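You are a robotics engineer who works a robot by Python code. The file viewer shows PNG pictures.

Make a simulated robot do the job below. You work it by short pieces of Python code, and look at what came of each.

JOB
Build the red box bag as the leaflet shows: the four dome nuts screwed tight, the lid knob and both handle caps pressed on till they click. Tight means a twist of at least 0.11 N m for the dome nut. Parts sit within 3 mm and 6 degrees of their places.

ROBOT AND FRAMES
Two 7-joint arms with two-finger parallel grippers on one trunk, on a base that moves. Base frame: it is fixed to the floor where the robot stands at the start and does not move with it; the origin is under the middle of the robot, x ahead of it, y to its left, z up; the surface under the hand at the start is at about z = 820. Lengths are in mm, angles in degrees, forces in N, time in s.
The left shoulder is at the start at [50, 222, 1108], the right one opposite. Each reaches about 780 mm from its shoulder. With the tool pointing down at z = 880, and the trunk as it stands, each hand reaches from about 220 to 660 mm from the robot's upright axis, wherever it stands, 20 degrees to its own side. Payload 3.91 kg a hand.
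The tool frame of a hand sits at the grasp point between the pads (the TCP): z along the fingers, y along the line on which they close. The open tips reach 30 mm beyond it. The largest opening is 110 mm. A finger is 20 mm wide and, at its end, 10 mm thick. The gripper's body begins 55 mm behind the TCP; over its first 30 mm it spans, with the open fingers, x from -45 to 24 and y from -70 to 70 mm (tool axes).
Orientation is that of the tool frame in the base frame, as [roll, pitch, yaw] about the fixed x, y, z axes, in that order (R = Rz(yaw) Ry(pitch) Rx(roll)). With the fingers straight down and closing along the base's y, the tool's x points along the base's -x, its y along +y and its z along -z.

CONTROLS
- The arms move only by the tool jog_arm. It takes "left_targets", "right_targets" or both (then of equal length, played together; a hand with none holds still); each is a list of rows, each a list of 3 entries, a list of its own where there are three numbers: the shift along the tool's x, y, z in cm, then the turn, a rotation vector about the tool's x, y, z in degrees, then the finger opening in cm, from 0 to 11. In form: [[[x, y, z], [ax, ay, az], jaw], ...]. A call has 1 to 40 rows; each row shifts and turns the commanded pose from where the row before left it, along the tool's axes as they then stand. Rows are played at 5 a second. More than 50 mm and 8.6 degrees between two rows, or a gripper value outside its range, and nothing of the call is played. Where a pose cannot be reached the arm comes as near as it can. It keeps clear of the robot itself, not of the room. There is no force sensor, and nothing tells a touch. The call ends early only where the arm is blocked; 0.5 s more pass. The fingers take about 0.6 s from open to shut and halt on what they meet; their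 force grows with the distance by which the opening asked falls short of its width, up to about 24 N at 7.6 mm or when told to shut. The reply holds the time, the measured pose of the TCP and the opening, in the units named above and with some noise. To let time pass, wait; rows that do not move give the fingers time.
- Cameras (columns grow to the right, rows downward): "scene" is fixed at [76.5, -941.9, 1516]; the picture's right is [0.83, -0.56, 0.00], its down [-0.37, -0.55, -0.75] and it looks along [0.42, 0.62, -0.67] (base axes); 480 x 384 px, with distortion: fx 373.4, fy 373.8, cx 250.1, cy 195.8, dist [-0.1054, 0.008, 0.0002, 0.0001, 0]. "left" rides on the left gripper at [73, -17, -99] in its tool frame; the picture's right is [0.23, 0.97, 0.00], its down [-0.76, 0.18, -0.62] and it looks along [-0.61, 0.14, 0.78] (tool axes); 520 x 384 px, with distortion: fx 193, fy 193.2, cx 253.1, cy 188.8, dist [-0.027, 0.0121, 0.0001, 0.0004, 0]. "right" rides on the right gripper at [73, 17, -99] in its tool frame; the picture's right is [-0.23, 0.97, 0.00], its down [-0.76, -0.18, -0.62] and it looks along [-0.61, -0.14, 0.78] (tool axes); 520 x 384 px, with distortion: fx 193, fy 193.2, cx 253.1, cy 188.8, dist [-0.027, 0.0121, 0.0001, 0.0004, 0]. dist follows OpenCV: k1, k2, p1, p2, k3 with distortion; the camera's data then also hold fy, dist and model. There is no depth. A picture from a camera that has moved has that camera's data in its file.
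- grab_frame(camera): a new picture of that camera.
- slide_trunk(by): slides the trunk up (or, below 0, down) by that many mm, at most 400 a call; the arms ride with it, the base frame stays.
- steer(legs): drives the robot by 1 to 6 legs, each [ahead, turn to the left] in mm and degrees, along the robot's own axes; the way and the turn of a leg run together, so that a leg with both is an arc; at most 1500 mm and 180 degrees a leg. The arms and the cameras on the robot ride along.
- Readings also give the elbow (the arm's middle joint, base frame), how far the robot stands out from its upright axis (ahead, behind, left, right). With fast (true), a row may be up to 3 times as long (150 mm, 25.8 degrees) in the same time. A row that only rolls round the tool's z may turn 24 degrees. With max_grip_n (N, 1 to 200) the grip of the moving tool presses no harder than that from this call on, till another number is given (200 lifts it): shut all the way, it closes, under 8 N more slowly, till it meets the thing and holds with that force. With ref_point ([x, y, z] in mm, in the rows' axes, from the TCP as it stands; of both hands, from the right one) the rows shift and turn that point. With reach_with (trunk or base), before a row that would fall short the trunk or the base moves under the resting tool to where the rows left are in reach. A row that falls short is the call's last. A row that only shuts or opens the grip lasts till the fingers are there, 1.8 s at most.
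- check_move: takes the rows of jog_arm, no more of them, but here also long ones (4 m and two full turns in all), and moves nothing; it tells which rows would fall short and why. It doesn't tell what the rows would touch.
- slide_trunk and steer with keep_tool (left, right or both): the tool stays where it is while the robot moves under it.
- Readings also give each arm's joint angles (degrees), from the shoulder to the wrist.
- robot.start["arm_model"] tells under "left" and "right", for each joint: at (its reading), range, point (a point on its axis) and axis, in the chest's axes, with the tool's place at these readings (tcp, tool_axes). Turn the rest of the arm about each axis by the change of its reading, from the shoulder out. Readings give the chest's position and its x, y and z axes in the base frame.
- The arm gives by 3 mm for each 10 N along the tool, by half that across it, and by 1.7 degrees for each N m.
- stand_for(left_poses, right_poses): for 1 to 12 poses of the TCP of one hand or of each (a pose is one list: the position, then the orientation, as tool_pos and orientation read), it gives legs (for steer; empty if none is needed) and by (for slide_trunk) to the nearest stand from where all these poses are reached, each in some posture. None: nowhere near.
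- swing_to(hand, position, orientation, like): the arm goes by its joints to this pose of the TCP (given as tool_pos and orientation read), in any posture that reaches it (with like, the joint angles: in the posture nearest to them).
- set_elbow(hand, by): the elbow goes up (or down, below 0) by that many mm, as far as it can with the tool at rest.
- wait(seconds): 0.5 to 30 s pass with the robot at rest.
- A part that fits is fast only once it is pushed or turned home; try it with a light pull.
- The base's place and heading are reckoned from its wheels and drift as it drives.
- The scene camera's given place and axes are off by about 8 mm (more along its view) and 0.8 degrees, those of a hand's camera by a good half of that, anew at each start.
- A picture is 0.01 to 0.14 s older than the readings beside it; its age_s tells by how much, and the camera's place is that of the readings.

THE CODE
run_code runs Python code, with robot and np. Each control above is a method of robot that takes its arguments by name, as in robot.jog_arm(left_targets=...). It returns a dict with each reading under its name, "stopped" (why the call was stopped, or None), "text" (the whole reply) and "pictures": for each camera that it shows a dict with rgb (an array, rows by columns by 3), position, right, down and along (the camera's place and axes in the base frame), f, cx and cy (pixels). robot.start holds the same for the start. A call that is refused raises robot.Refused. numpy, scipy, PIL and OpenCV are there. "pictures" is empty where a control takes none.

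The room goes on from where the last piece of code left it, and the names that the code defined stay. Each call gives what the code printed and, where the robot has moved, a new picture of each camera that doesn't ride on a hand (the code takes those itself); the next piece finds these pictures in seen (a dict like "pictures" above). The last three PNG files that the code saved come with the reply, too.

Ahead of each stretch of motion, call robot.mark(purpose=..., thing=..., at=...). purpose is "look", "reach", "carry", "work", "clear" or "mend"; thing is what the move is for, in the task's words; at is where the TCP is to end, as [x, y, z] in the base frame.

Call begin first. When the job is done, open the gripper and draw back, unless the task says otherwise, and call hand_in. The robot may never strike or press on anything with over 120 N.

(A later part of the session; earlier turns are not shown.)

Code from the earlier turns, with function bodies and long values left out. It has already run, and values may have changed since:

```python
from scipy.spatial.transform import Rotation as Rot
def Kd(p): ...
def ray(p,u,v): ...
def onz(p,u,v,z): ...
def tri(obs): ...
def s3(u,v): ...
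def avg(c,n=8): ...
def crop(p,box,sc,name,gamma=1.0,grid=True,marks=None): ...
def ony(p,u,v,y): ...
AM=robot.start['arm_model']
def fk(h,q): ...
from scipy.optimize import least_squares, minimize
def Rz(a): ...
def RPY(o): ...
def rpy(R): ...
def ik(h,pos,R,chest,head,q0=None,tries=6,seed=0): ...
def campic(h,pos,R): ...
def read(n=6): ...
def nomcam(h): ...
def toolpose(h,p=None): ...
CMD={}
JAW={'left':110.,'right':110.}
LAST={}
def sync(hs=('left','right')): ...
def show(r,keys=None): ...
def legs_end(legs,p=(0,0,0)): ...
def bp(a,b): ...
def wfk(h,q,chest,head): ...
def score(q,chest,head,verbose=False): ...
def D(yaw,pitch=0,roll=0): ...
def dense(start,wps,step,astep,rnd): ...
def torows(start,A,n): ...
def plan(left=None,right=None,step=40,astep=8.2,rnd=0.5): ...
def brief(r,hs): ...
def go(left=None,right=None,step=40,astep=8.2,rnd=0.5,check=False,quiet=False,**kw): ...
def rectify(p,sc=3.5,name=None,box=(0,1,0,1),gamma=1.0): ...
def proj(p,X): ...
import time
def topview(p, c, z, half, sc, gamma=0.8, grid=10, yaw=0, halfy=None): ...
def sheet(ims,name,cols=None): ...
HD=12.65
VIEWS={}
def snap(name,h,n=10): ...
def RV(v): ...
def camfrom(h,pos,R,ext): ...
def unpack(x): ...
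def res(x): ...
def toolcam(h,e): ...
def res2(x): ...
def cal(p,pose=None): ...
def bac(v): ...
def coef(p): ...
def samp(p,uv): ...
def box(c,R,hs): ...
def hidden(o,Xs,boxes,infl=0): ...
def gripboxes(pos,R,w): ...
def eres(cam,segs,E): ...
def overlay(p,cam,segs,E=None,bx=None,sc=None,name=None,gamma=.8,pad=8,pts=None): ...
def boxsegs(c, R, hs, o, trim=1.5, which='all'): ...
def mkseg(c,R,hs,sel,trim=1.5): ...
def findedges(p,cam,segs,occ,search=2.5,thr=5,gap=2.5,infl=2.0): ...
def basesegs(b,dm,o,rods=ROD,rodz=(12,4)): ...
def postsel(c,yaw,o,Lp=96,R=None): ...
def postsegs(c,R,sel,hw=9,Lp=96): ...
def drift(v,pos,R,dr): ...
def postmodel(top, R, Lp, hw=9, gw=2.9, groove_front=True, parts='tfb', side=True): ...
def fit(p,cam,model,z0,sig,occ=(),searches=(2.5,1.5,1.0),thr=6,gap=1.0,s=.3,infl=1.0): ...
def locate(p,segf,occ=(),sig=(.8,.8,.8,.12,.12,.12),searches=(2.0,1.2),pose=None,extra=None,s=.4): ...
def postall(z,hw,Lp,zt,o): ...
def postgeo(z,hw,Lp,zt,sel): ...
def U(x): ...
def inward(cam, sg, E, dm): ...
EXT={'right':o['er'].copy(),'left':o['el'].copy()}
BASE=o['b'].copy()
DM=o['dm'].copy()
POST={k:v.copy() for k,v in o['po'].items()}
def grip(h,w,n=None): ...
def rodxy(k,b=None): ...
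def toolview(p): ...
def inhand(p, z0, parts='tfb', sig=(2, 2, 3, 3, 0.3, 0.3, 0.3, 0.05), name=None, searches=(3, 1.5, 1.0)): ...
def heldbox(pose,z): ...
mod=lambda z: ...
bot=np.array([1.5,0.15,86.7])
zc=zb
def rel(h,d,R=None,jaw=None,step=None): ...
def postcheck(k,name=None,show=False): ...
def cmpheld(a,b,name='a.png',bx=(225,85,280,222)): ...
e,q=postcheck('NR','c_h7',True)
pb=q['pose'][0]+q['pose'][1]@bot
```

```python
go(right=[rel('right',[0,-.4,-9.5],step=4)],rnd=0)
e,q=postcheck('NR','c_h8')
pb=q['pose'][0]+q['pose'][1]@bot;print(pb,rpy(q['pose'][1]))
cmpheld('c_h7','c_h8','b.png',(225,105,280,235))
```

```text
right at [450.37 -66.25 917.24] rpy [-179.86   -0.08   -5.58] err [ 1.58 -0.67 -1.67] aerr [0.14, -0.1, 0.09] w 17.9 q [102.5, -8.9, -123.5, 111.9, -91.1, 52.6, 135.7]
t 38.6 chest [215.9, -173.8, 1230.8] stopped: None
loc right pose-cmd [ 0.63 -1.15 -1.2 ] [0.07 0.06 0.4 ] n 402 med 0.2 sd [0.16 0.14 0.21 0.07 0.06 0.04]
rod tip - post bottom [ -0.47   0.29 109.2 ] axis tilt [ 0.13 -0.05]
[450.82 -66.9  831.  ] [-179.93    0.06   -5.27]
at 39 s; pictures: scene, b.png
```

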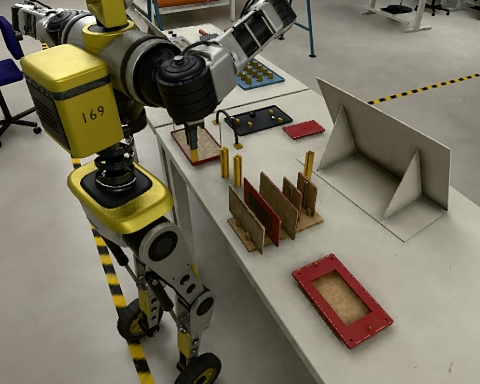

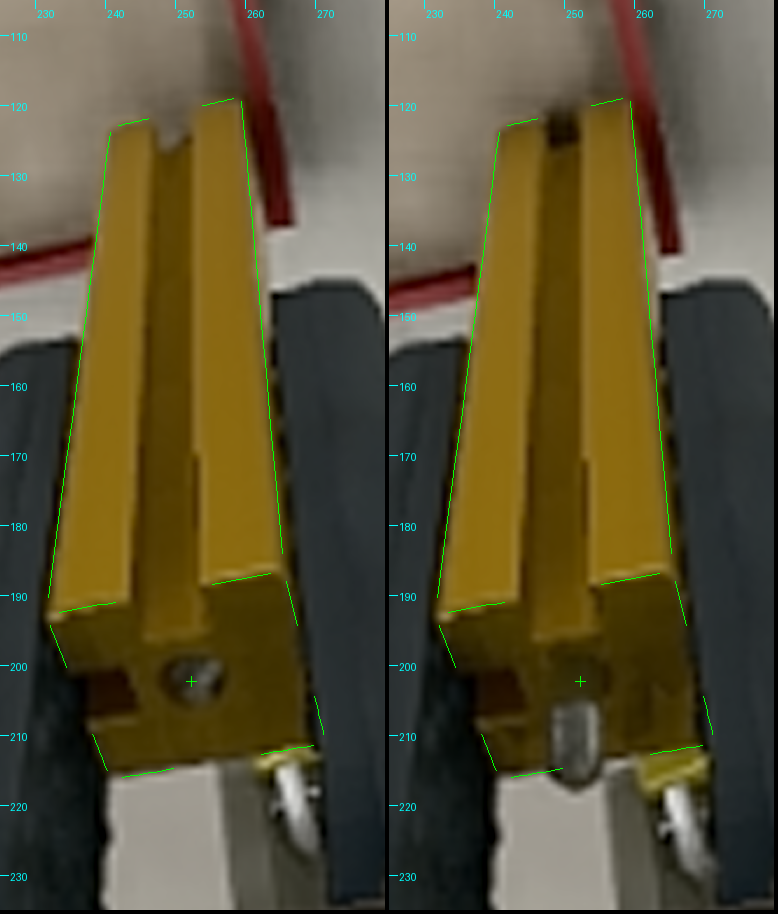

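```python
robot.mark(purpose='clear',thing='corner post',at=[449,-66,985])
grip('right',44)
robot.mark(purpose='reach',thing='corner post',at=[497.4,-170.8,905])
go(right=[rel('right',[0,0,62]),([470,-115,1000],D(55)),([497.4,-170.8,975],D(117))])
p=snap('a_h','right')
PLACED={'NR':BASE[2]}
def placedboxes(): return [box([*rodxy(k),881],Rz(BASE[2]),[9.5,9.5,50]) for k in PLACED]
c=cal(p,((p['meas'][0]+p['cmd'][0])/2,p['meas'][1]))
def fitpost(p,c,k,name='a.png',occ=()):
    z0=POST[k];sel=postall(z0,8.8,100.5,817.3,c['position'])
    m=lambda z:postgeo(z,8.8,100.5,z[3],sel)
    z,E,st=fit(p,c,m,[*z0,817.3],[3,3,4,1.0],gripboxes(*p['cmd'],p['w'])+list(occ),searches=(3,1.5,1.0),thr=8);print('post',k,z,st,'was',z0)
    overlay(p,c,m(z),E,name=name,pts=[[z[0],z[1],z[3]+100.5]],pad=25);return z
z=fitpost(p,c,'A');crop(p,(0,0,520,260),2.5,'b.png',.8)
```

```text
right at [450.25 -66.26 917.15] rpy [-179.85   -0.08   -5.56] err [ 1.46 -0.68 -1.76] aerr [0.14, -0.09, 0.11] w 43.9 q [102.5, -9.0, -123.6, 111.9, -91.1, 52.5, 135.7]
t 39.2 chest [215.9, -173.9, 1230.8] stopped: None
right at [ 497.06 -171.26  974.46] rpy [179.92  -0.17 117.23] err [-0.34 -0.46 -0.54] aerr [0.19, 0.01, 0.23] w 43.9 q [108.5, 18.8, -122.1, 130.0, -92.5, 59.0, 2.3]
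t 43.3 chest [216.0, -173.8, 1232.3] stopped: None
post A [ 498.88 -170.47  205.13  818.19] (63, 0.18) was [ 497.41 -170.78  207.1 ]
at 43 s; pictures: scene, a.png, b.png
```

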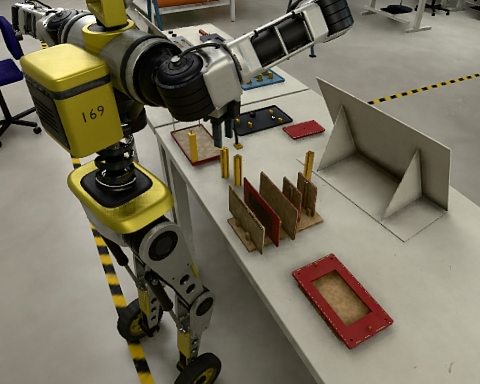

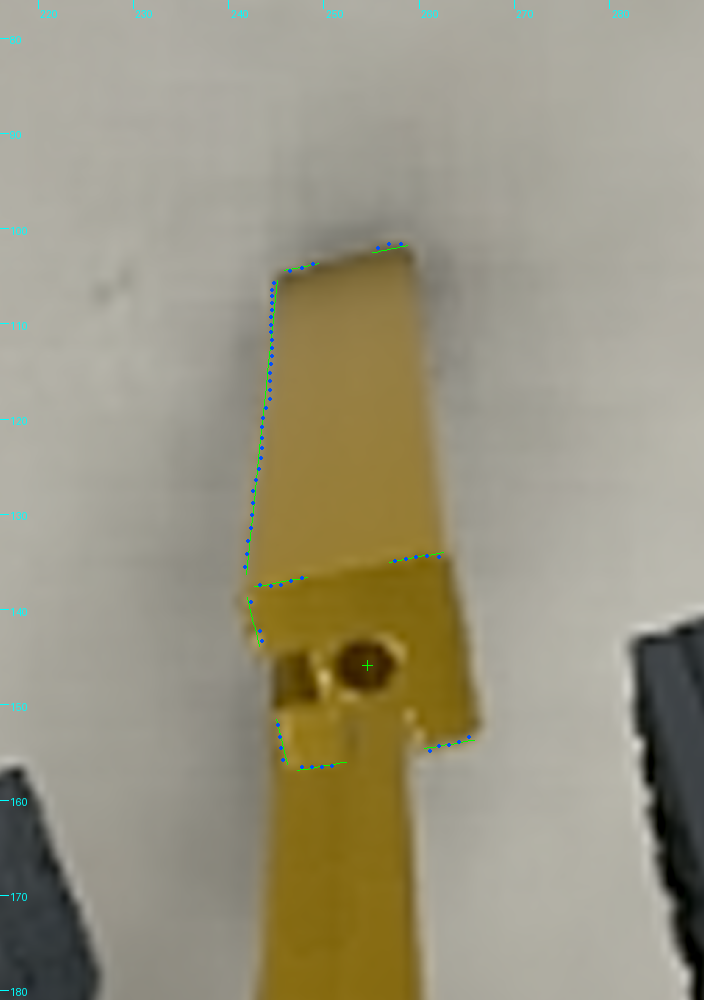

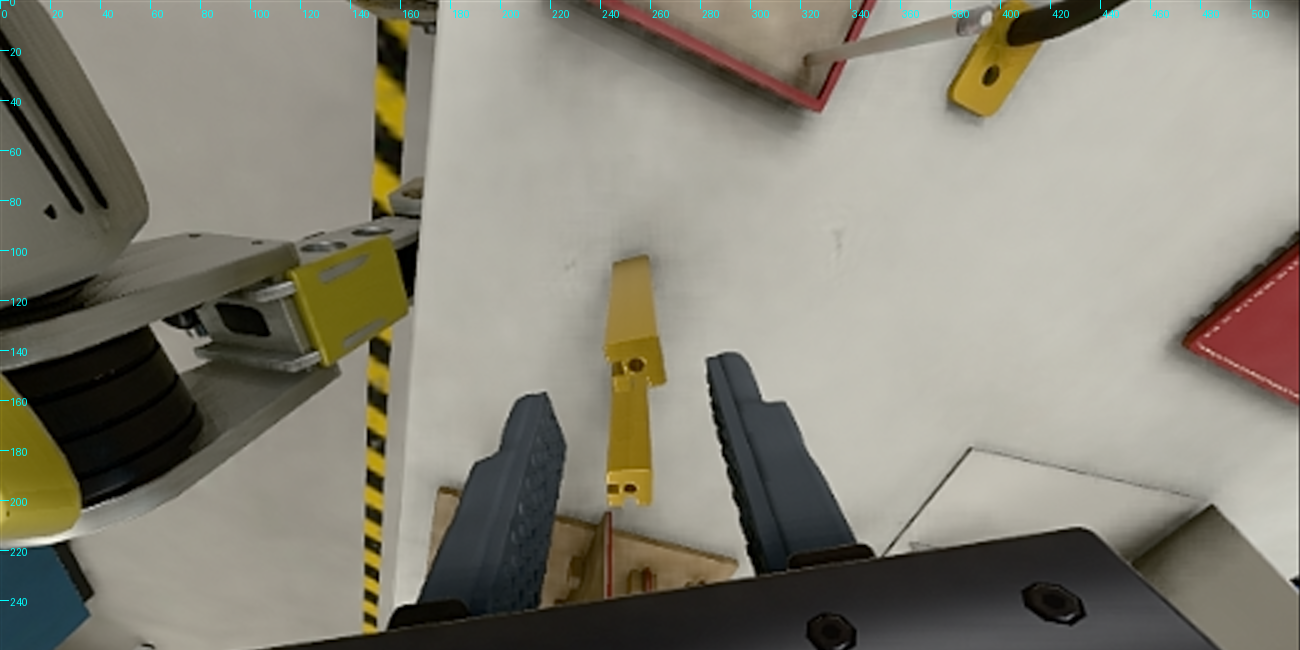

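```python
go(right=[([498.7,-170.5,906],D(115.2),None,22)])
pa=snap('a_open','right')
grip('right',0,16)
pb_=snap('a_shut','right')
za,_=inhand(pa,[0,0,-13,0,0,0,101,8.85],sig=(2,2,2,3,.25,.25,.3,.03))
zc,bot=inhand(pb_,[za[0],0,za[2],0,0,za[5],101,8.8],sig=(1,1,.7,2,.25,.25,.3,.03),name='a.png')
```

```text
right at [ 497.7  -169.86  904.42] rpy [-179.83   -0.11  115.55] err [-1.    0.64 -1.58] aerr [0.02, 0.2, 0.35] w 43.9 q [98.8, 14.6, -129.3, 123.9, -104.7, 54.7, 8.0]
t 44.8 chest [216.0, -173.9, 1232.6] stopped: None
right at [ 498.71 -169.77  905.07] rpy [-179.87    0.02  115.05] err [ 0.01  0.73 -0.93] aerr [-0.08, 0.11, -0.15] w 17.9 q [98.8, 14.7, -129.2, 123.9, -104.6, 54.8, 8.4]
t 45.9 chest [216.0, -173.9, 1232.6] stopped: None
in hand [ -1.46  -0.79 -13.61  -0.99  -0.1   -0.07 101.29   8.8 ] (190, 0.2) bottom [-1.59 -0.61 87.68]
in hand [ -1.83  -0.09 -13.15   0.48  -0.14   0.08 101.11   8.77] (177, 0.2) bottom [-1.69  0.16 87.95]
at 46 s; pictures: scene, a.png
```

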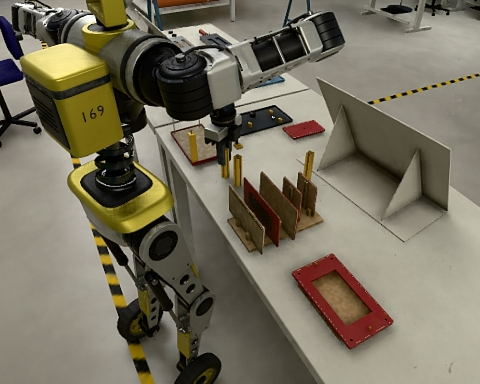

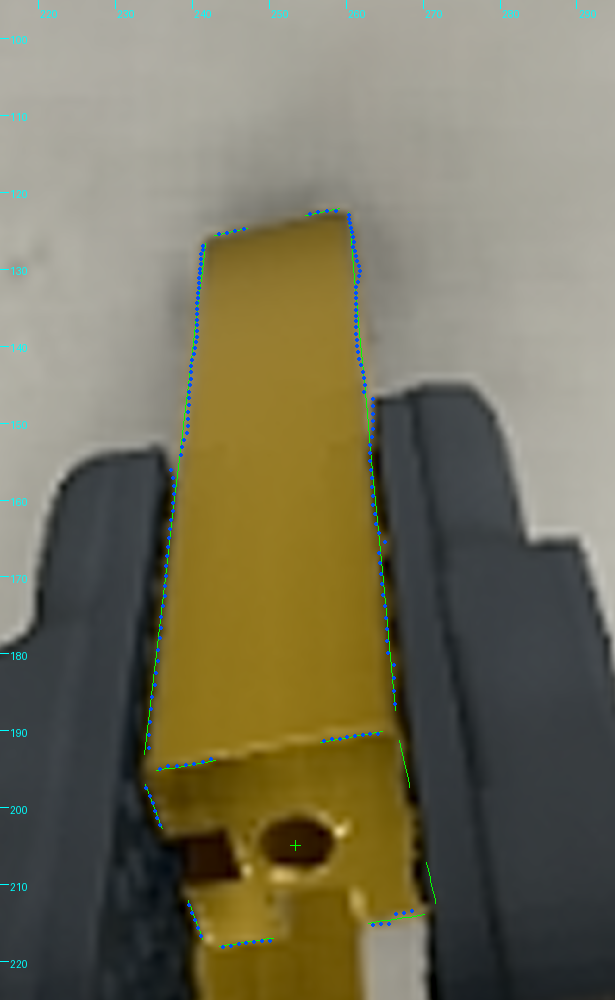

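```python
Rt=D(BASE[2]+180-.2);tg=np.r_[rodxy('NL'),DM[6]+9]-Rt@bot
robot.mark(purpose='carry',thing='corner post',at=[tg[0],tg[1],919])
go(right=[rel('right',[0,0,95]),([490,-90,1065],D(135)),(tg+[0,-8,30],Rt),(tg+[0,0,14],Rt,None,15),(tg,Rt,None,10)],step=38)
OCC=placedboxes()
e,q=postcheck('NL','a_h1',True);cmpheld('a_shut','a_h1','b.png')
```

```text
right at [ 466.51   92.79 1064.07] rpy [-179.87    0.18  171.39] err [  0.7  -19.79  26.91] aerr [-0.15, -0.17, -2.94] w 17.7 q [97.5, -23.8, -91.8, 72.4, -82.1, 87.7, -62.8]
t 48.9 chest [215.1, -173.2, 1230.7] stopped: None
loc right pose-cmd [-3.36 -9.96 23.53] [-0.21 -0.22 -2.9 ] n 59 med 0.05 sd [0.48 0.47 1.17 0.13 0.12 0.07]
rod tip - post bottom [  3.03  10.37 -32.53] axis tilt [ 0.15 -0.06]
at 49 s; pictures: scene, a.png, b.png
```

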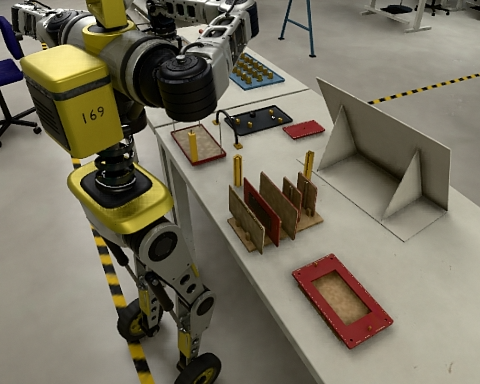

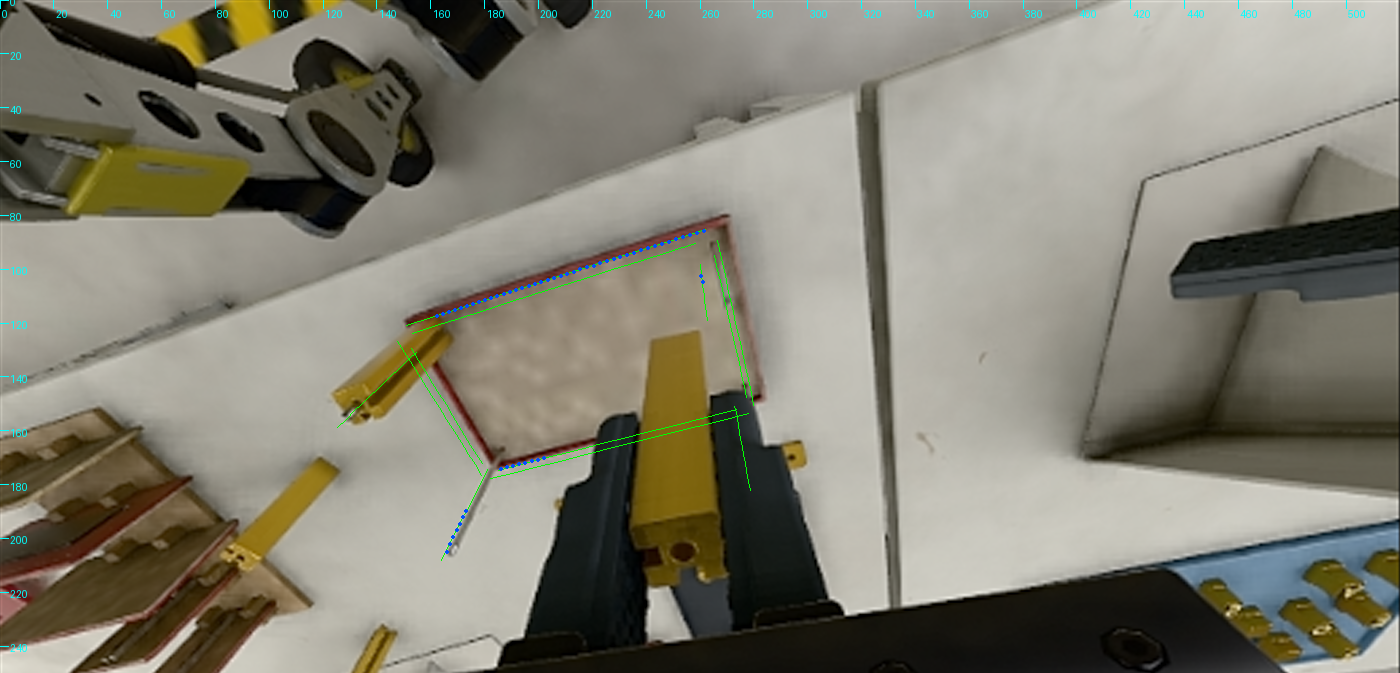

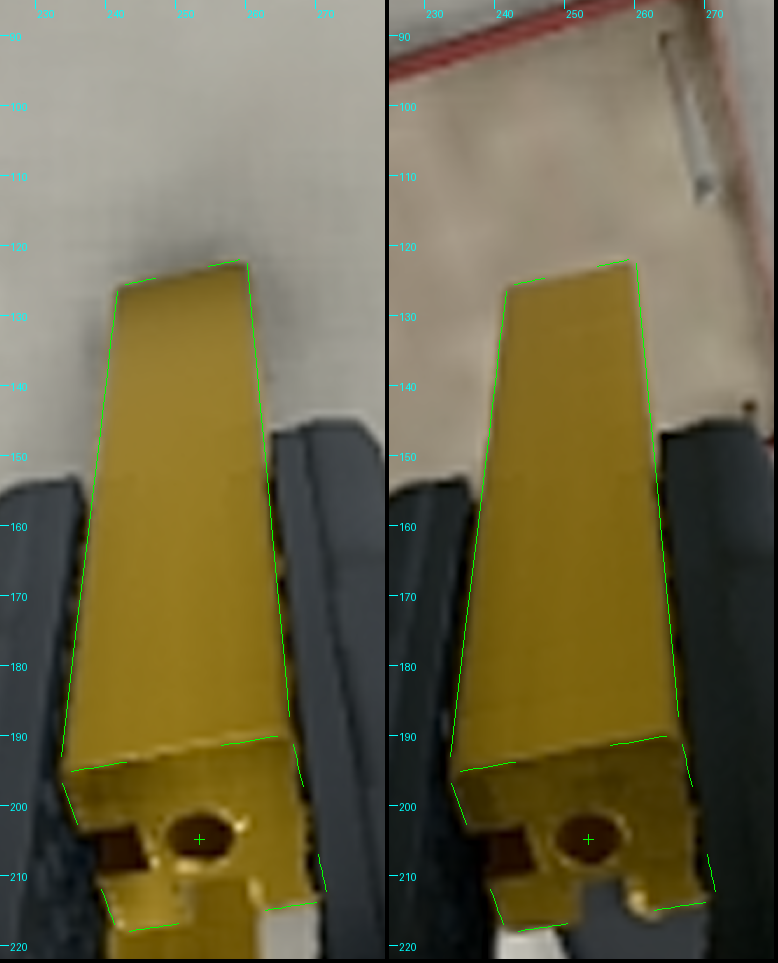

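```python
print(LAST['text'])
CH=np.array(LAST['chest position'])
def iks(h,pos,R,chest=None,head=None,n=14):
    chest=CH if chest is None else chest;head=HD if head is None else head
    q0=np.array(LAST[h+'_joint angles']);out=[]
    for j3 in np.linspace(-147,-20,n):
        q=q0.copy();q[2]=j3
        C=Rz(head);pl=C.T@(np.array(pos)-chest);Rl=C.T@R;idx=[0,1,3,4,5,6]
        def f(v):
            q[idx]=v;p,Rr,_=fk(h,q);return np.r_[p-pl,Rot.from_matrix(Rl.T@Rr).as_rotvec()*200]
        s=least_squares(f,q0[idx]);f(s.x)
        rg=np.array(AM[h]['range']);m=np.minimum(q-rg[:,0],rg[:,1]-q).min()
        out.append((m,np.linalg.norm(s.fun),q.copy(),wfk(h,q,chest,head)[2][3]))
    return out
for z in (1040,915):
    for m,er,q_,el in iks('right',[466,112.6,z],D(174.4)): print(z,round(m,1),round(er,1),q_.round(),el.round())
```

```text
clock: 48.9
left_tool_pos: [443.9, 268.8, 992.0]
left_orientation: [-179.9, 40.1, 100.3]
left_gripper_width: 109.8
left_joint angles: [107.4, 94.4, -123.7, 100.8, -53.0, 75.0, 83.4]
left_elbow: [147.2, 343.6, 1218.9]
right_tool_pos: [466.9, 90.6, 1064.2]
right_orientation: [-179.9, 0.3, 171.4]
right_gripper_width: 17.7
right_joint angles: [97.5, -23.8, -91.8, 72.4, -82.1, 87.7, -62.8]
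right_elbow: [542.2, -191.5, 1264.1]
right hand out of reach, approached as far as the arm can: row 12 (row 12: joint 2 at its end (1 is at the shoulder); short by 19.0 mm and 3.0 degrees)
right joints allow a turn about the tool's z of: [230.0, -110.0]
trunk travel left (down, up): [-473.0, 9.0]
robot x, y, heading: [215.8, -177.6, 12.8]
stands out: [391.0, 293.0, 579.0, 293.0]
chest position: [215.1, -173.2, 1230.7]
chest axes: [[0.9758, 0.2189, 0.0003], [-0.2189, 0.9758, -0.0001], [-0.0003, 0.0001, 1.0]]
1040 -33.4 0.0 [ 153.  -56. -147.   65.   26.   59. -115.] [ 341. -112. 1361.]
1040 -24.1 0.0 [ 141.  -47. -137.   65.   -1.   57. -101.] [ 392. -128. 1371.]
1040 -16.8 0.0 [ 130.  -40. -127.   65.  -25.   59.  -89.] [ 439. -143. 1362.]
1040 -11.4 0.0 [ 119.  -34. -118.   65.  -45.   65.  -79.] [ 477. -155. 1338.]
1040 -7.7 0.0 [ 109.  -31. -108.   65.  -63.   73.  -73.] [ 505. -164. 1305.]
1040 -5.6 0.0 [ 99. -29. -98.  65. -78.  82. -69.] [ 521. -169. 1265.]
1040 -5.0 0.0 [ 88. -28. -88.  65. -93.  92. -69.] [ 525. -170. 1223.]
1040 -6.1 0.0 [  78.  -29.  -79.   65. -107.  101.  -70.] [ 517. -167. 1181.]
1040 -8.7 0.0 [  67.  -32.  -69.   65. -123.  110.  -75.] [ 497. -161. 1144.]
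1040 -13.0 0.0 [  57.  -36.  -59.   65. -142.  117.  -82.] [ 465. -151. 1113.]
1040 -19.0 0.0 [  46.  -42.  -49.   65. -163.  122.  -93.] [ 424. -138. 1094.]
1040 -101.8 0.0 [ -35.  -87.  -40.   65. -266.   93. -135.] [ 257.  -86. 1218.]
1040 -50.6 0.0 [  23.  -60.  -30.   65. -215.  118. -120.] [ 324. -107. 1108.]
1040 -91.2 0.0 [  -5.  -81.  -20.   65. -255.   99. -134.] [ 263.  -88. 1188.]
915 -27.3 0.0 [ 112.  -50. -147.   59.  -20.   48.  -91.] [ 431. -111. 1285.]
915 -20.6 0.0 [ 105.  -44. -137.   59.  -42.   52.  -82.] [ 463. -125. 1270.]
915 -15.1 0.0 [  97.  -38. -127.   59.  -60.   59.  -75.] [ 489. -139. 1245.]
915 -10.7 0.0 [  88.  -34. -118.   59.  -76.   67.  -72.] [ 505. -151. 1215.]
915 -7.7 0.0 [  80.  -31. -108.   59.  -91.   75.  -71.] [ 511. -162. 1182.]
915 -5.9 0.0 [  71.  -29.  -98.   59. -105.   83.  -72.] [ 508. -170. 1147.]
915 -5.5 0.0 [  63.  -28.  -88.   59. -118.   90.  -75.] [ 496. -174. 1115.]
915 -6.4 0.0 [  54.  -29.  -79.   59. -132.   96.  -79.] [ 476. -175. 1086.]
915 -8.5 0.0 [  45.  -32.  -69.   59. -147.  102.  -86.] [ 449. -173. 1064.]
915 -12.0 0.0 [  37.  -35.  -59.   59. -163.  105.  -93.] [ 416. -166. 1049.]
915 -16.8 0.0 [  28.  -40.  -49.   59. -180.  106. -102.] [ 381. -157. 1044.]
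915 -33.7 0.0 [  20.  -46.  -40.   59. -198.  105. -111.] [ 346. -144. 1050.]
915 -50.7 0.0 [  13.  -53.  -30.   59. -215.  101. -119.] [ 314. -130. 1066.]
915 -66.3 0.0 [   7.  -60.  -20.   59. -230.   95. -125.] [ 290. -116. 1091.]
at 49 s; pictures: none, as the robot has not moved
```

```python
_AX={h:[(np.array(a)/np.linalg.norm(a),np.array(p)) for a,p in zip(AM[h]['axis'],AM[h]['point'])] for h in AM}
def _rot(a,t):
    K=np.array([[0,-a[2],a[1]],[a[2],0,-a[0]],[-a[1],a[0],0]]);return np.eye(3)+np.sin(t)*K+(1-np.cos(t))*K@K
def fkj(h,q):
    R=np.eye(3);t=np.zeros(3);A=[];Pp=[]
    for (a,p),qq,q0 in zip(_AX[h],q,AM[h]['at']):
        A.append(R@a);Pp.append(R@p+t);Rm=_rot(a,np.radians(qq-q0));t=t+R@(p-Rm@p);R=R@Rm
    pos=R@np.array(AM[h]['tcp'])+t;A=np.array(A);Pp=np.array(Pp)
    return pos,R@np.array(AM[h]['tool_axes']).T,np.r_[np.cross(A,pos-Pp).T,A.T*200]*np.pi/180,Pp
def reach(h,pos,R,chest,head,q0=None,marg=4,it=40):
    C=Rz(head);pl=C.T@(np.array(pos,float)-chest);Rl=C.T@R;rg=np.array(AM[h]['range'])+[marg,-marg];rg[3,0]=15
    q=np.array(q0 if q0 is not None else ([100,20,-105,100,-80,70,0] if h=='right' else [100,20,-105,100,-80,70,0]),float)
    rg[6]=[-400,400]
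    for i in range(it):
        p,Rr,J,Pp=fkj(h,q);Me=Rl@Rr.T;w=Rot.from_matrix(Me).as_rotvec()
        e=np.r_[pl-p,w*200]
        if np.linalg.norm(e)<.3: break
        free=np.ones(7,bool)
        for _ in range(3):
            Jf=J*free;dq=Jf.T@np.linalg.solve(Jf@Jf.T+.05*np.eye(6),e);bad=((q<=rg[:,0]+1e-6)&(dq<0))|((q>=rg[:,1]-1e-6)&(dq>0))
            if not bad.any(): break
            free&=~bad
        dq*=min(1,25/np.abs(dq).max());q=np.clip(q+dq,rg[:,0],rg[:,1])
    q[6]=(q[6]+180)%360-180
    return np.linalg.norm(e),q,C@Pp[3]+chest
T1={'NL':[(466,112,915),(466,112,1045)],'FL':[(557,104,915),(557,104,1045)],'B':[(508,-223,905)],'D':[(686,-317,905)],'endpick':[(555,-400,905),(555,-400,1030),(600,-405,905)],'endL':[(512,108,915),(512,108,1040)],
'front':[(515,-395,905),(515,-395,1040)],'back':[(475,-392,905),(475,-392,1040)],'div':[(435,-388,905),(435,-388,1040)],'backplace':[(459,23,915),(459,23,1040)],'frame':[(497,-600,860),(490,-680,860)]}
t0=time.time();best=[]
for bx in (60,100,140,180):
  for by in (-180,-130,-80,-30):
    for hd in (0,10,20):
        bad=[k for k,ps in T1.items() if any(reach('right',p_,D(90),np.array([bx,by,1231.]),hd)[0]>1 for p_ in ps)]
        best.append((len(bad),bx,by,hd,bad))
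for b in sorted(best)[:18]: print(b)
print(time.time()-t0)
```

```text
(0, 60, -130, 20, [])
(0, 60, -80, 20, [])
(0, 60, -30, 10, [])
(0, 60, -30, 20, [])
(0, 100, -80, 10, [])
(0, 100, -80, 20, [])
(0, 100, -30, 0, [])
(0, 100, -30, 10, [])
(0, 100, -30, 20, [])
(0, 140, -30, 0, [])
(0, 140, -30, 10, [])
(0, 140, -30, 20, [])
(0, 180, -30, 0, [])
(1, 60, -80, 10, ['FL'])
(1, 100, -130, 20, ['div'])
(1, 140, -80, 10, ['div'])
(1, 140, -80, 20, ['div'])
(1, 180, -30, 10, ['div'])
6.160428047180176
at 49 s; pictures: none, as the robot has not moved
```

```python
T2=dict(T1);T2.update(FR=[(540,-75,915),(540,-75,1045)],front=[(515,-395,905),(515,-380,950)],back=[(475,-392,905),(475,-370,950)],div=[(435,-388,905),(435,-360,950)],frontplace=[(549,14,915),(549,14,1040)])
for legs in ([[-30,9]],[[-40,12]],[[-60,12]],[[-60,17]],[[-80,17]],[[-80,22]],[[-100,22]],[[-120,27]]):
    bx,by,hd=legs_end(legs,(215.5,-174,12.7))
    bad={k:round(max(reach('right',p_,D(90),np.array([bx,by,1231.]),hd)[0] for p_ in ps)) for k,ps in T2.items()}
    print(legs,np.round([bx,by,hd]),{k:v for k,v in bad.items() if v>1})
```

```text
[[-30, 9]] [ 187. -183.   22.] {'front': 14, 'back': 41, 'div': 67}
[[-40, 12]] [ 178. -187.   25.] {'front': 14, 'back': 41, 'div': 67}
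[[-60, 12]] [ 159. -193.   25.] {'back': 29, 'div': 55}
[[-60, 17]] [ 160. -196.   30.] {'front': 12, 'back': 40, 'div': 66}
[[-80, 17]] [ 141. -203.   30.] {'back': 27, 'div': 54}
[[-80, 22]] [ 143. -206.   35.] {'front': 10, 'back': 38, 'div': 64}
[[-100, 22]] [ 124. -214.   35.] {'back': 25, 'div': 52}
[[-120, 27]] [ 109. -226.   40.] {'back': 23, 'div': 50}
at 49 s; pictures: none, as the robot has not moved
```

```python
robot.mark(purpose='carry',thing='corner post',at=[466,112,919])
r=robot.steer(legs=[[-60,12]],keep_tool='both');show(r);print(r['text'][-300:])
def resync(hs=('left','right')):
    global CH,HD
    for h in hs:
        p,R=toolpose(h);CMD[h]=((p+np.array(LAST[h+'_tool_pos']))/2,Rot.from_matrix([R,RPY(LAST[h+'_orientation'])]).mean().as_matrix())
    CH=np.array(LAST['chest position']);a=LAST['chest axes'][0];HD=np.degrees(np.arctan2(a[1],a[0]))
resync();print(CMD['right'][0],rpy(CMD['right'][1]),CH,HD)
def go(left=None,right=None,step=40,astep=8.2,rnd=0.5,check=False,quiet=False,force=False,**kw):
    out,end,n=plan(left,right,step,astep,rnd)
    if check or (n>2 and not force):
        c=robot.check_move(**{k:v[:40] for k,v in out.items()})
        if check or 'every row is in reach' not in c['text']:
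            print(n,'rows;',c['text'])
            if check: return
            raise RuntimeError('not in reach; nothing moved')
    k=int(np.ceil(n/40));m=int(np.ceil(n/k))
    for i in range(0,n,m):
        r=robot.jog_arm(**{a:v[i:i+m] for a,v in out.items()},**kw)
        bad=r['stopped'] or 'out of reach' in r['text']
        if bad: break
    for h,e in end.items(): CMD[h]=e[:2];JAW[h]=e[2]
    LAST.update(r)
    if not quiet or bad: brief(r,end)
    if bad:
        print(r['text']);resync(tuple(end));raise RuntimeError('move ended early')
    return r
def fitbase(p,occ=(),searches=(6,4,2,1.2),sig=(10,10,3,2),name=None):
    global BASE
    c=cal(p,((p['meas'][0]+p['cmd'][0])/2,Rot.from_matrix([p['read'][1],p['meas'][1]]).mean().as_matrix()))
    m=lambda z:basesegs(z[:3],DM+np.array([0,0,0,1,1,1,1])*z[3],c['position'])
    z,E,st=fit(p,c,m,[*BASE,0],sig,list(occ)+gripboxes(*p['cmd'],p['w']),searches=searches,gap=2.5,s=.5,infl=2)
    print('base',z,st,'was',BASE)
    if name: overlay(p,c,m(z),E,name=name,bx=(0,0,520,250))
    return z
p=snap('a_h2','right');z=fitbase(p,OCC+[heldbox(p['cmd'],zc)],name='a.png')
```

```text
clock 51.8
left_tool_pos [445.0, 268.1, 990.2]
left_orientation [-179.8, 40.1, 100.3]
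left_gripper_width 109.8
left_joint angles [97.8, 59.2, -121.0, 77.0, -37.6, 72.8, 75.4]
right_tool_pos [470.0, 90.4, 1064.2]
right_orientation [-180.0, -0.1, 171.3]
right_gripper_width 17.7
right_joint angles [96.6, -9.6, -93.5, 72.6, -82.3, 87.6, -64.9]
robot x, y, heading [160.2, -191.7, 24.4]
chest position [159.9, -193.1, 1231.8]
stands out [531.0, 293.0, 535.0, 293.0]
stopped None
6, -82.3, 87.6, -64.9]
right_elbow: [530.9, -192.9, 1262.5]
trunk travel left (down, up): [-474.0, 9.0]
robot x, y, heading: [160.2, -191.7, 24.4]
stands out: [531.0, 293.0, 535.0, 293.0]
chest position: [159.9, -193.1, 1231.8]
chest axes: [[0.91, 0.4145, 0.0], [-0.4145, 0.91, 0.0], [0.0, 0.0, 1.0]]
[ 469.51   90.55 1064.18] [-179.98   -0.15  171.29] [ 159.9 -193.1 1231.8] 24.48900421498794
base [504.68  18.42  -5.72   0.83] (207, 0.24) was [503.72  18.69  -5.47]
at 52 s; pictures: scene, a.png
```

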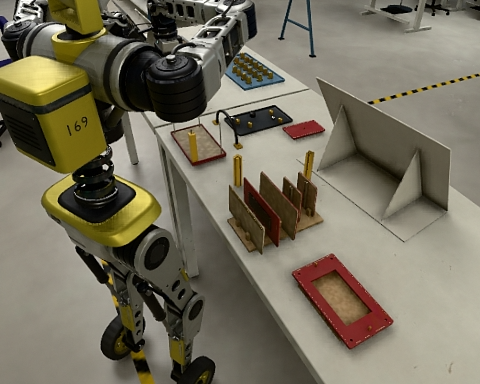

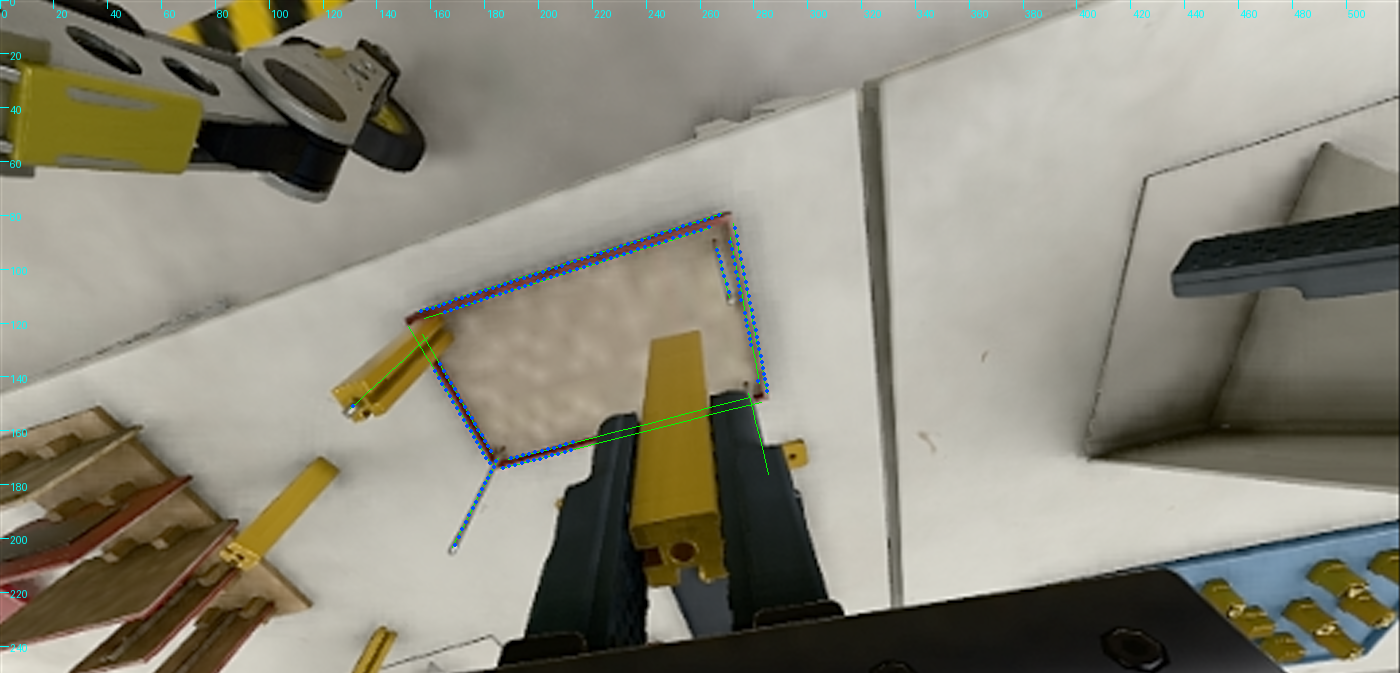

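```python
BASE=z[:3].copy();OCC=placedboxes()
Rt=D(BASE[2]+180-.1);tg=np.r_[rodxy('NL'),DM[6]+9]-Rt@bot
go(right=[(tg+[0,0,18],Rt,None,15),(tg,Rt,None,10)])
e,q=postcheck('NL','a_h3',True)
```

```text
right at [ 468.42  114.41 1037.83] rpy [179.76   0.   174.11] err [1.24 1.94 0.68] aerr [0.24, -0.03, -0.06] w 17.7 q [93.6, -14.5, -95.5, 65.4, -84.3, 85.5, -70.2]
t 53.1 chest [159.9, -193.2, 1231.8] stopped: None
loc right pose-cmd [0.02 0.58 0.29] [ 0.19  0.13 -0.12] n 212 med 0.29 sd [0.45 0.32 0.42 0.09 0.12 0.06]
rod tip - post bottom [ 0.18 -0.87 -9.29] axis tilt [-0.2   0.34]
at 53 s; pictures: scene, a.png
```

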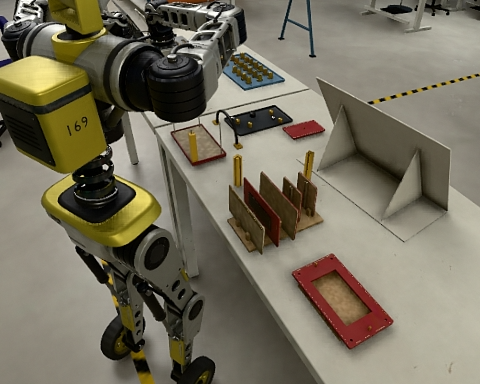

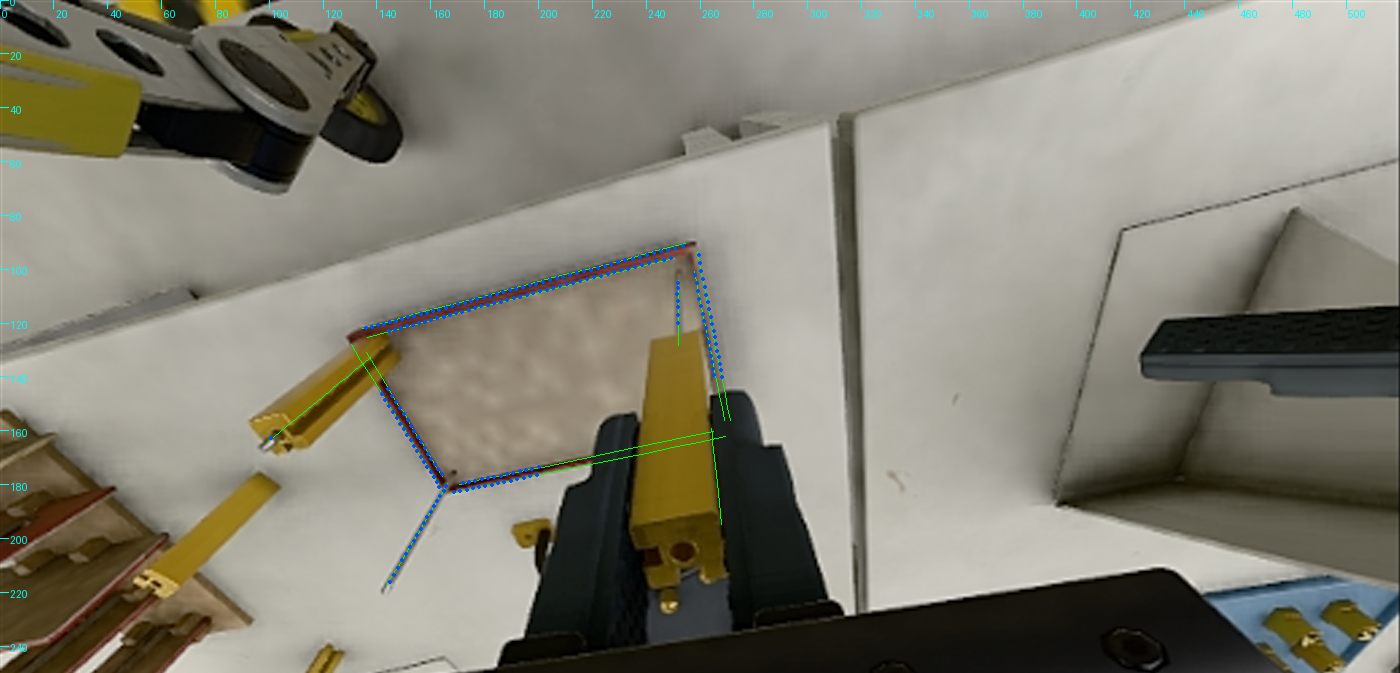

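```python
DM[:3]=[57.3,102.1,2.9]
def locate(p,segf,occ=(),sig=(1.2,1.2,1.2,.12,.12,.12),searches=(2.5,1.5,1.2),pose=None,extra=None,s=.4,pt=None,verbose=True):
    h=p['h'];pos0=(p['cmd'][0]+p['meas'][0]+p['read'][0])/3 if pose is None else pose[0]
    R0_=Rot.from_matrix([p['read'][1],p['meas'][1]]).mean().as_matrix() if pose is None else pose[1]
    cam=lambda d:camfrom(h,pos0+d[:3],RV(d[3:6])@R0_,EXT[h]);d=np.r_[np.zeros(6),.25]
    sg=segf(cam(d)['position']);occ=list(occ)+gripboxes(pos0,R0_,p['w'])
    isr=np.array([s_[2]=='r' for s_ in sg])
    for se in searches:
        E=findedges(p,cam(d),sg,occ,se)
        red=lambda uv:samp(p,uv)@[1,-1,0]
        sn=np.sign(red(E[:,2:4]-E[:,4:6])-red(E[:,2:4]+E[:,4:6]))*isr[E[:,0].astype(int)]
        s_=least_squares(lambda d:np.r_[(eres(cam(d),sg,E)+sn*d[6])/s,d[:6]/sig,(d[6]-.2)/.3,extra(cam(d)) if extra else []],d,loss='soft_l1');d=s_.x
    q=dict(p);q.update(cam(d));q['pose']=(pos0+d[:3],RV(d[3:6])@R0_);q['E']=E;q['sg']=sg
    e=eres(q,sg,E)+sn*d[6];C=np.linalg.inv(s_.jac.T@s_.jac);sd=np.sqrt(np.diag(C))
    if pt is not None:
        v=q['pose'][1]@pt;J=np.c_[np.eye(3),-np.array([[0,-v[2],v[1]],[v[2],0,-v[0]],[-v[1],v[0],0]])*np.pi/180,np.zeros(3)];sd=np.sqrt(np.diag(J@C@J.T))
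    if verbose: print('loc',h,'pose-cmd',q['pose'][0]-p['cmd'][0],np.degrees(Rot.from_matrix(q['pose'][1]@p['cmd'][1].T).as_rotvec()),'n',len(e),'med',np.median(np.abs(e)).round(2),'bias',d[6].round(2),'sd',sd)
    return q
def postcheck(k,name=None,show=False,new=True):
    p=snap(name,'right') if new else VIEWS[name];q=locate(p,lambda o:basesegs(BASE,DM,o),[heldbox(p['cmd'],zc)]+OCC,pt=bot)
    pb=q['pose'][0]+q['pose'][1]@bot;e=np.r_[rodxy(k),DM[6]]-pb
    print('rod tip - post bottom',e,'axis tilt',np.degrees((q['pose'][1]@RV([zc[4],zc[5],0])@[0,0,1])[:2]),'yaw',rpy(q['pose'][1])[2].round(2))
    if show: overlay(p,q,q['sg'],q['E'],bx=(0,0,520,250),name='a.png')
    return e,q
e,q=postcheck('NL','a_h3',new=False)
go(right=[rel('right',[e[0],e[1],e[2]+2.2],step=3)],rnd=0)
e,q=postcheck('NL','a_h4')
```

```text
loc right pose-cmd [-0.44  0.79  0.54] [ 0.18  0.04 -0.12] n 209 med 0.23 bias -0.03 sd [0.24 0.21 0.49]
rod tip - post bottom [ 0.51 -1.06 -9.54] axis tilt [-0.11  0.33] yaw 174.06
right at [ 467.51  111.93 1030.42] rpy [179.83  -0.02 174.21] err [-0.17  0.52  0.61] aerr [0.18, 0.0, 0.04] w 17.7 q [92.9, -14.0, -96.1, 66.0, -84.7, 84.8, -70.0]
t 54.2 chest [159.8, -193.2, 1231.8] stopped: None
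loc right pose-cmd [-0.3  -0.11  0.57] [ 0.15  0.04 -0.1 ] n 213 med 0.24 bias -0.04 sd [0.21 0.21 0.47]
rod tip - post bottom [-0.15  0.94 -2.22] axis tilt [-0.1  0.3] yaw 174.08
at 54 s; pictures: scene
```

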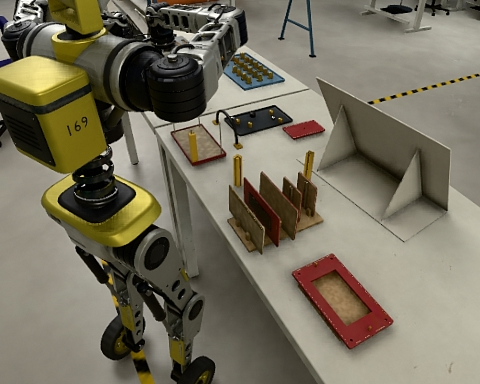

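```python
go(right=[rel('right',[0,0.45,-0.8])],rnd=0)
e,q=postcheck('NL','a_h5')
overlay(VIEWS['a_h5'],q,q['sg'],q['E'],bx=(225,80,285,140),name='a.png')
```

```text
right at [ 468.84  111.82 1028.3 ] rpy [179.87  -0.05 174.18] err [ 1.16 -0.05 -0.71] aerr [0.14, 0.03, 0.0] w 17.7 q [92.7, -14.2, -96.2, 65.5, -84.8, 84.7, -70.3]
t 54.7 chest [159.9, -193.1, 1231.8] stopped: None
loc right pose-cmd [ 0.8   0.25 -0.21] [ 0.14  0.1  -0.12] n 215 med 0.24 bias -0.05 sd [0.23 0.2  0.47]
rod tip - post bottom [-1.16  0.15 -0.65] axis tilt [-0.16  0.29] yaw 174.05
at 55 s; pictures: scene, a.png
```

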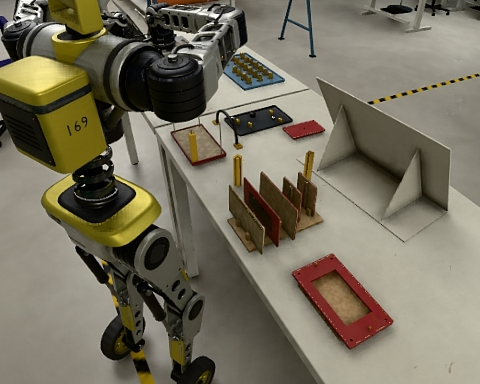

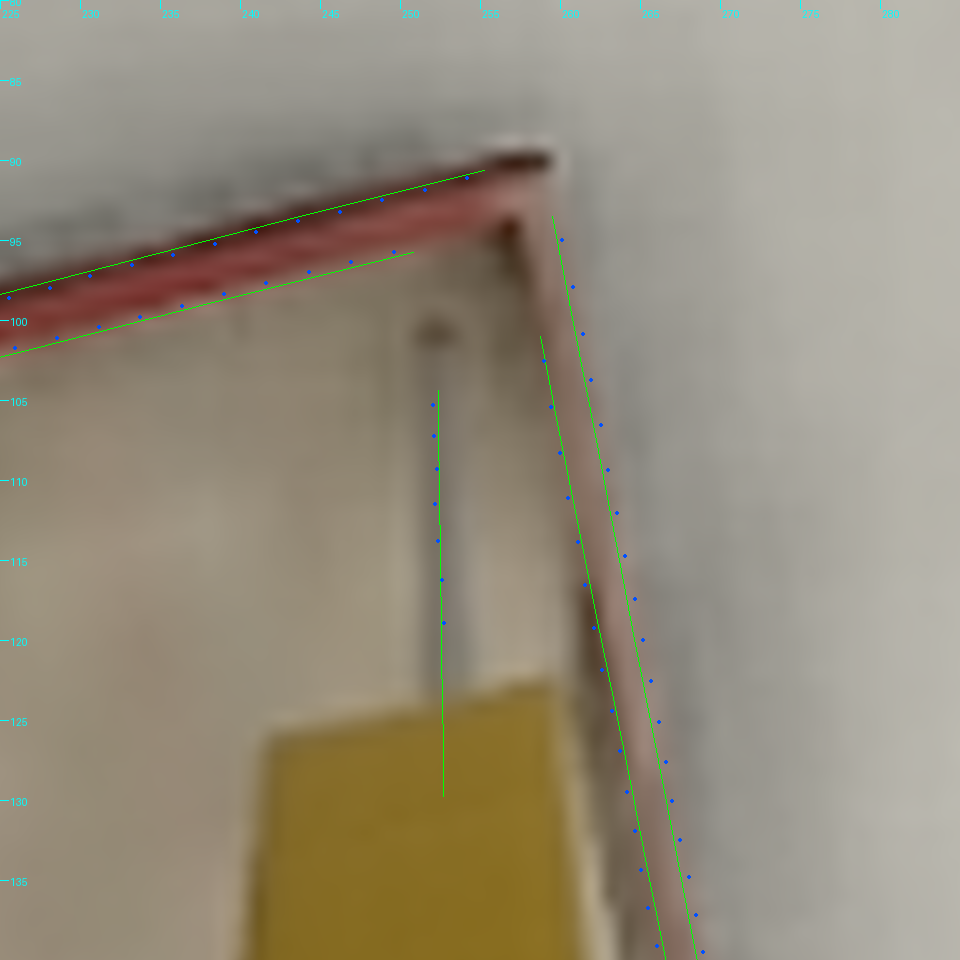

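```python
go(right=[rel('right',[-.6,0.1,-1]),rel('right',[-.6,0.1,-7],step=2)],rnd=0,step=1)
e,q=postcheck('NL','a_h6');cmpheld('a_h5','a_h6')
```

```text
right at [ 468.41  111.88 1022.92] rpy [179.7   -0.07 174.15] err [ 1.33 -0.09  0.9 ] aerr [0.3, 0.04, -0.02] w 17.7 q [92.0, -14.2, -96.7, 65.6, -85.3, 83.9, -70.2]
t 56.1 chest [159.7, -193.3, 1231.8] stopped: None
loc right pose-cmd [0.18 0.16 0.36] [ 0.32  0.07 -0.06] n 215 med 0.22 bias -0.08 sd [0.21 0.2  0.47]
rod tip - post bottom [ 0.02 -0.13  5.78] axis tilt [-0.13  0.47] yaw 174.12
at 56 s; pictures: scene, a.png
```

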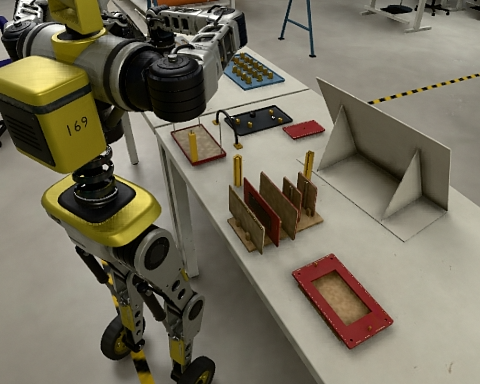

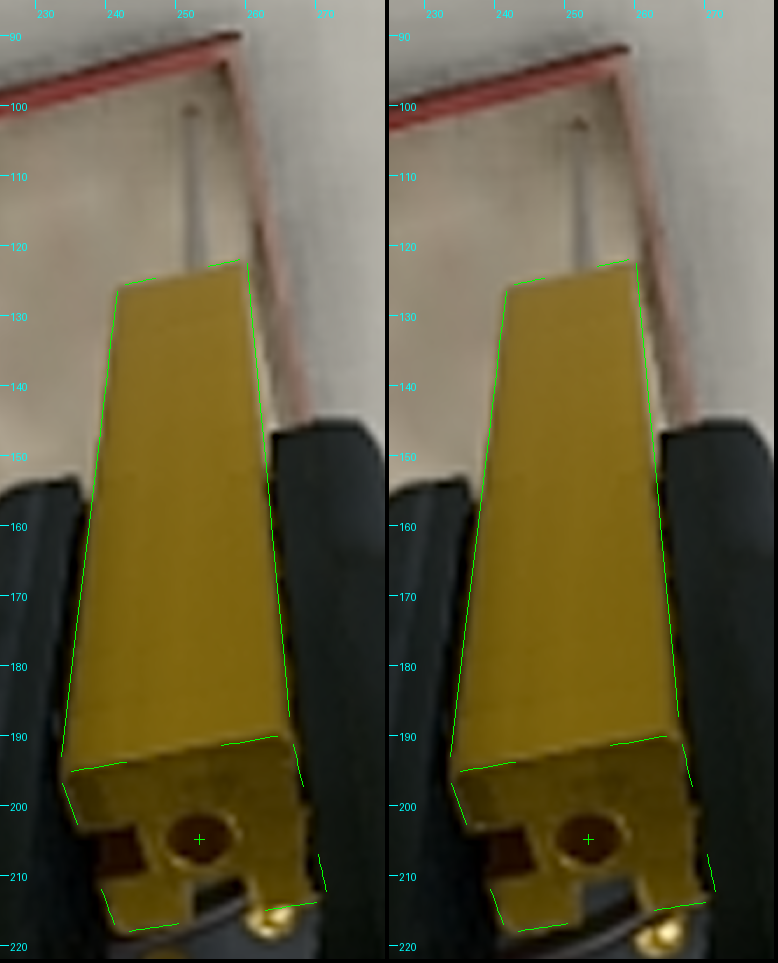

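```python
go(right=[rel('right',[0,0.2,-94],step=16),rel('right',[0,0.3,-104],step=5)],rnd=.4)
e,q=postcheck('NL','a_h7',True);cmpheld('a_h6','a_h7','b.png',(225,105,280,235))
```

```text
right at [468.32 112.34 918.38] rpy [179.87  -0.06 174.2 ] err [1.24 0.07 0.37] aerr [0.13, 0.05, 0.02] w 17.7 q [81.1, -16.6, -104.8, 59.7, -91.3, 75.0, -72.1]
t 58.4 chest [159.8, -193.1, 1231.8] stopped: None
loc right pose-cmd [ 1.46 -0.39  1.02] [ 0.19  0.18 -0.59] n 218 med 0.08 bias 0.07 sd [0.16 0.18 0.48]
rod tip - post bottom [ -1.1    0.33 109.12] axis tilt [-0.24  0.34] yaw 173.59
at 58 s; pictures: scene, a.png, b.png
```

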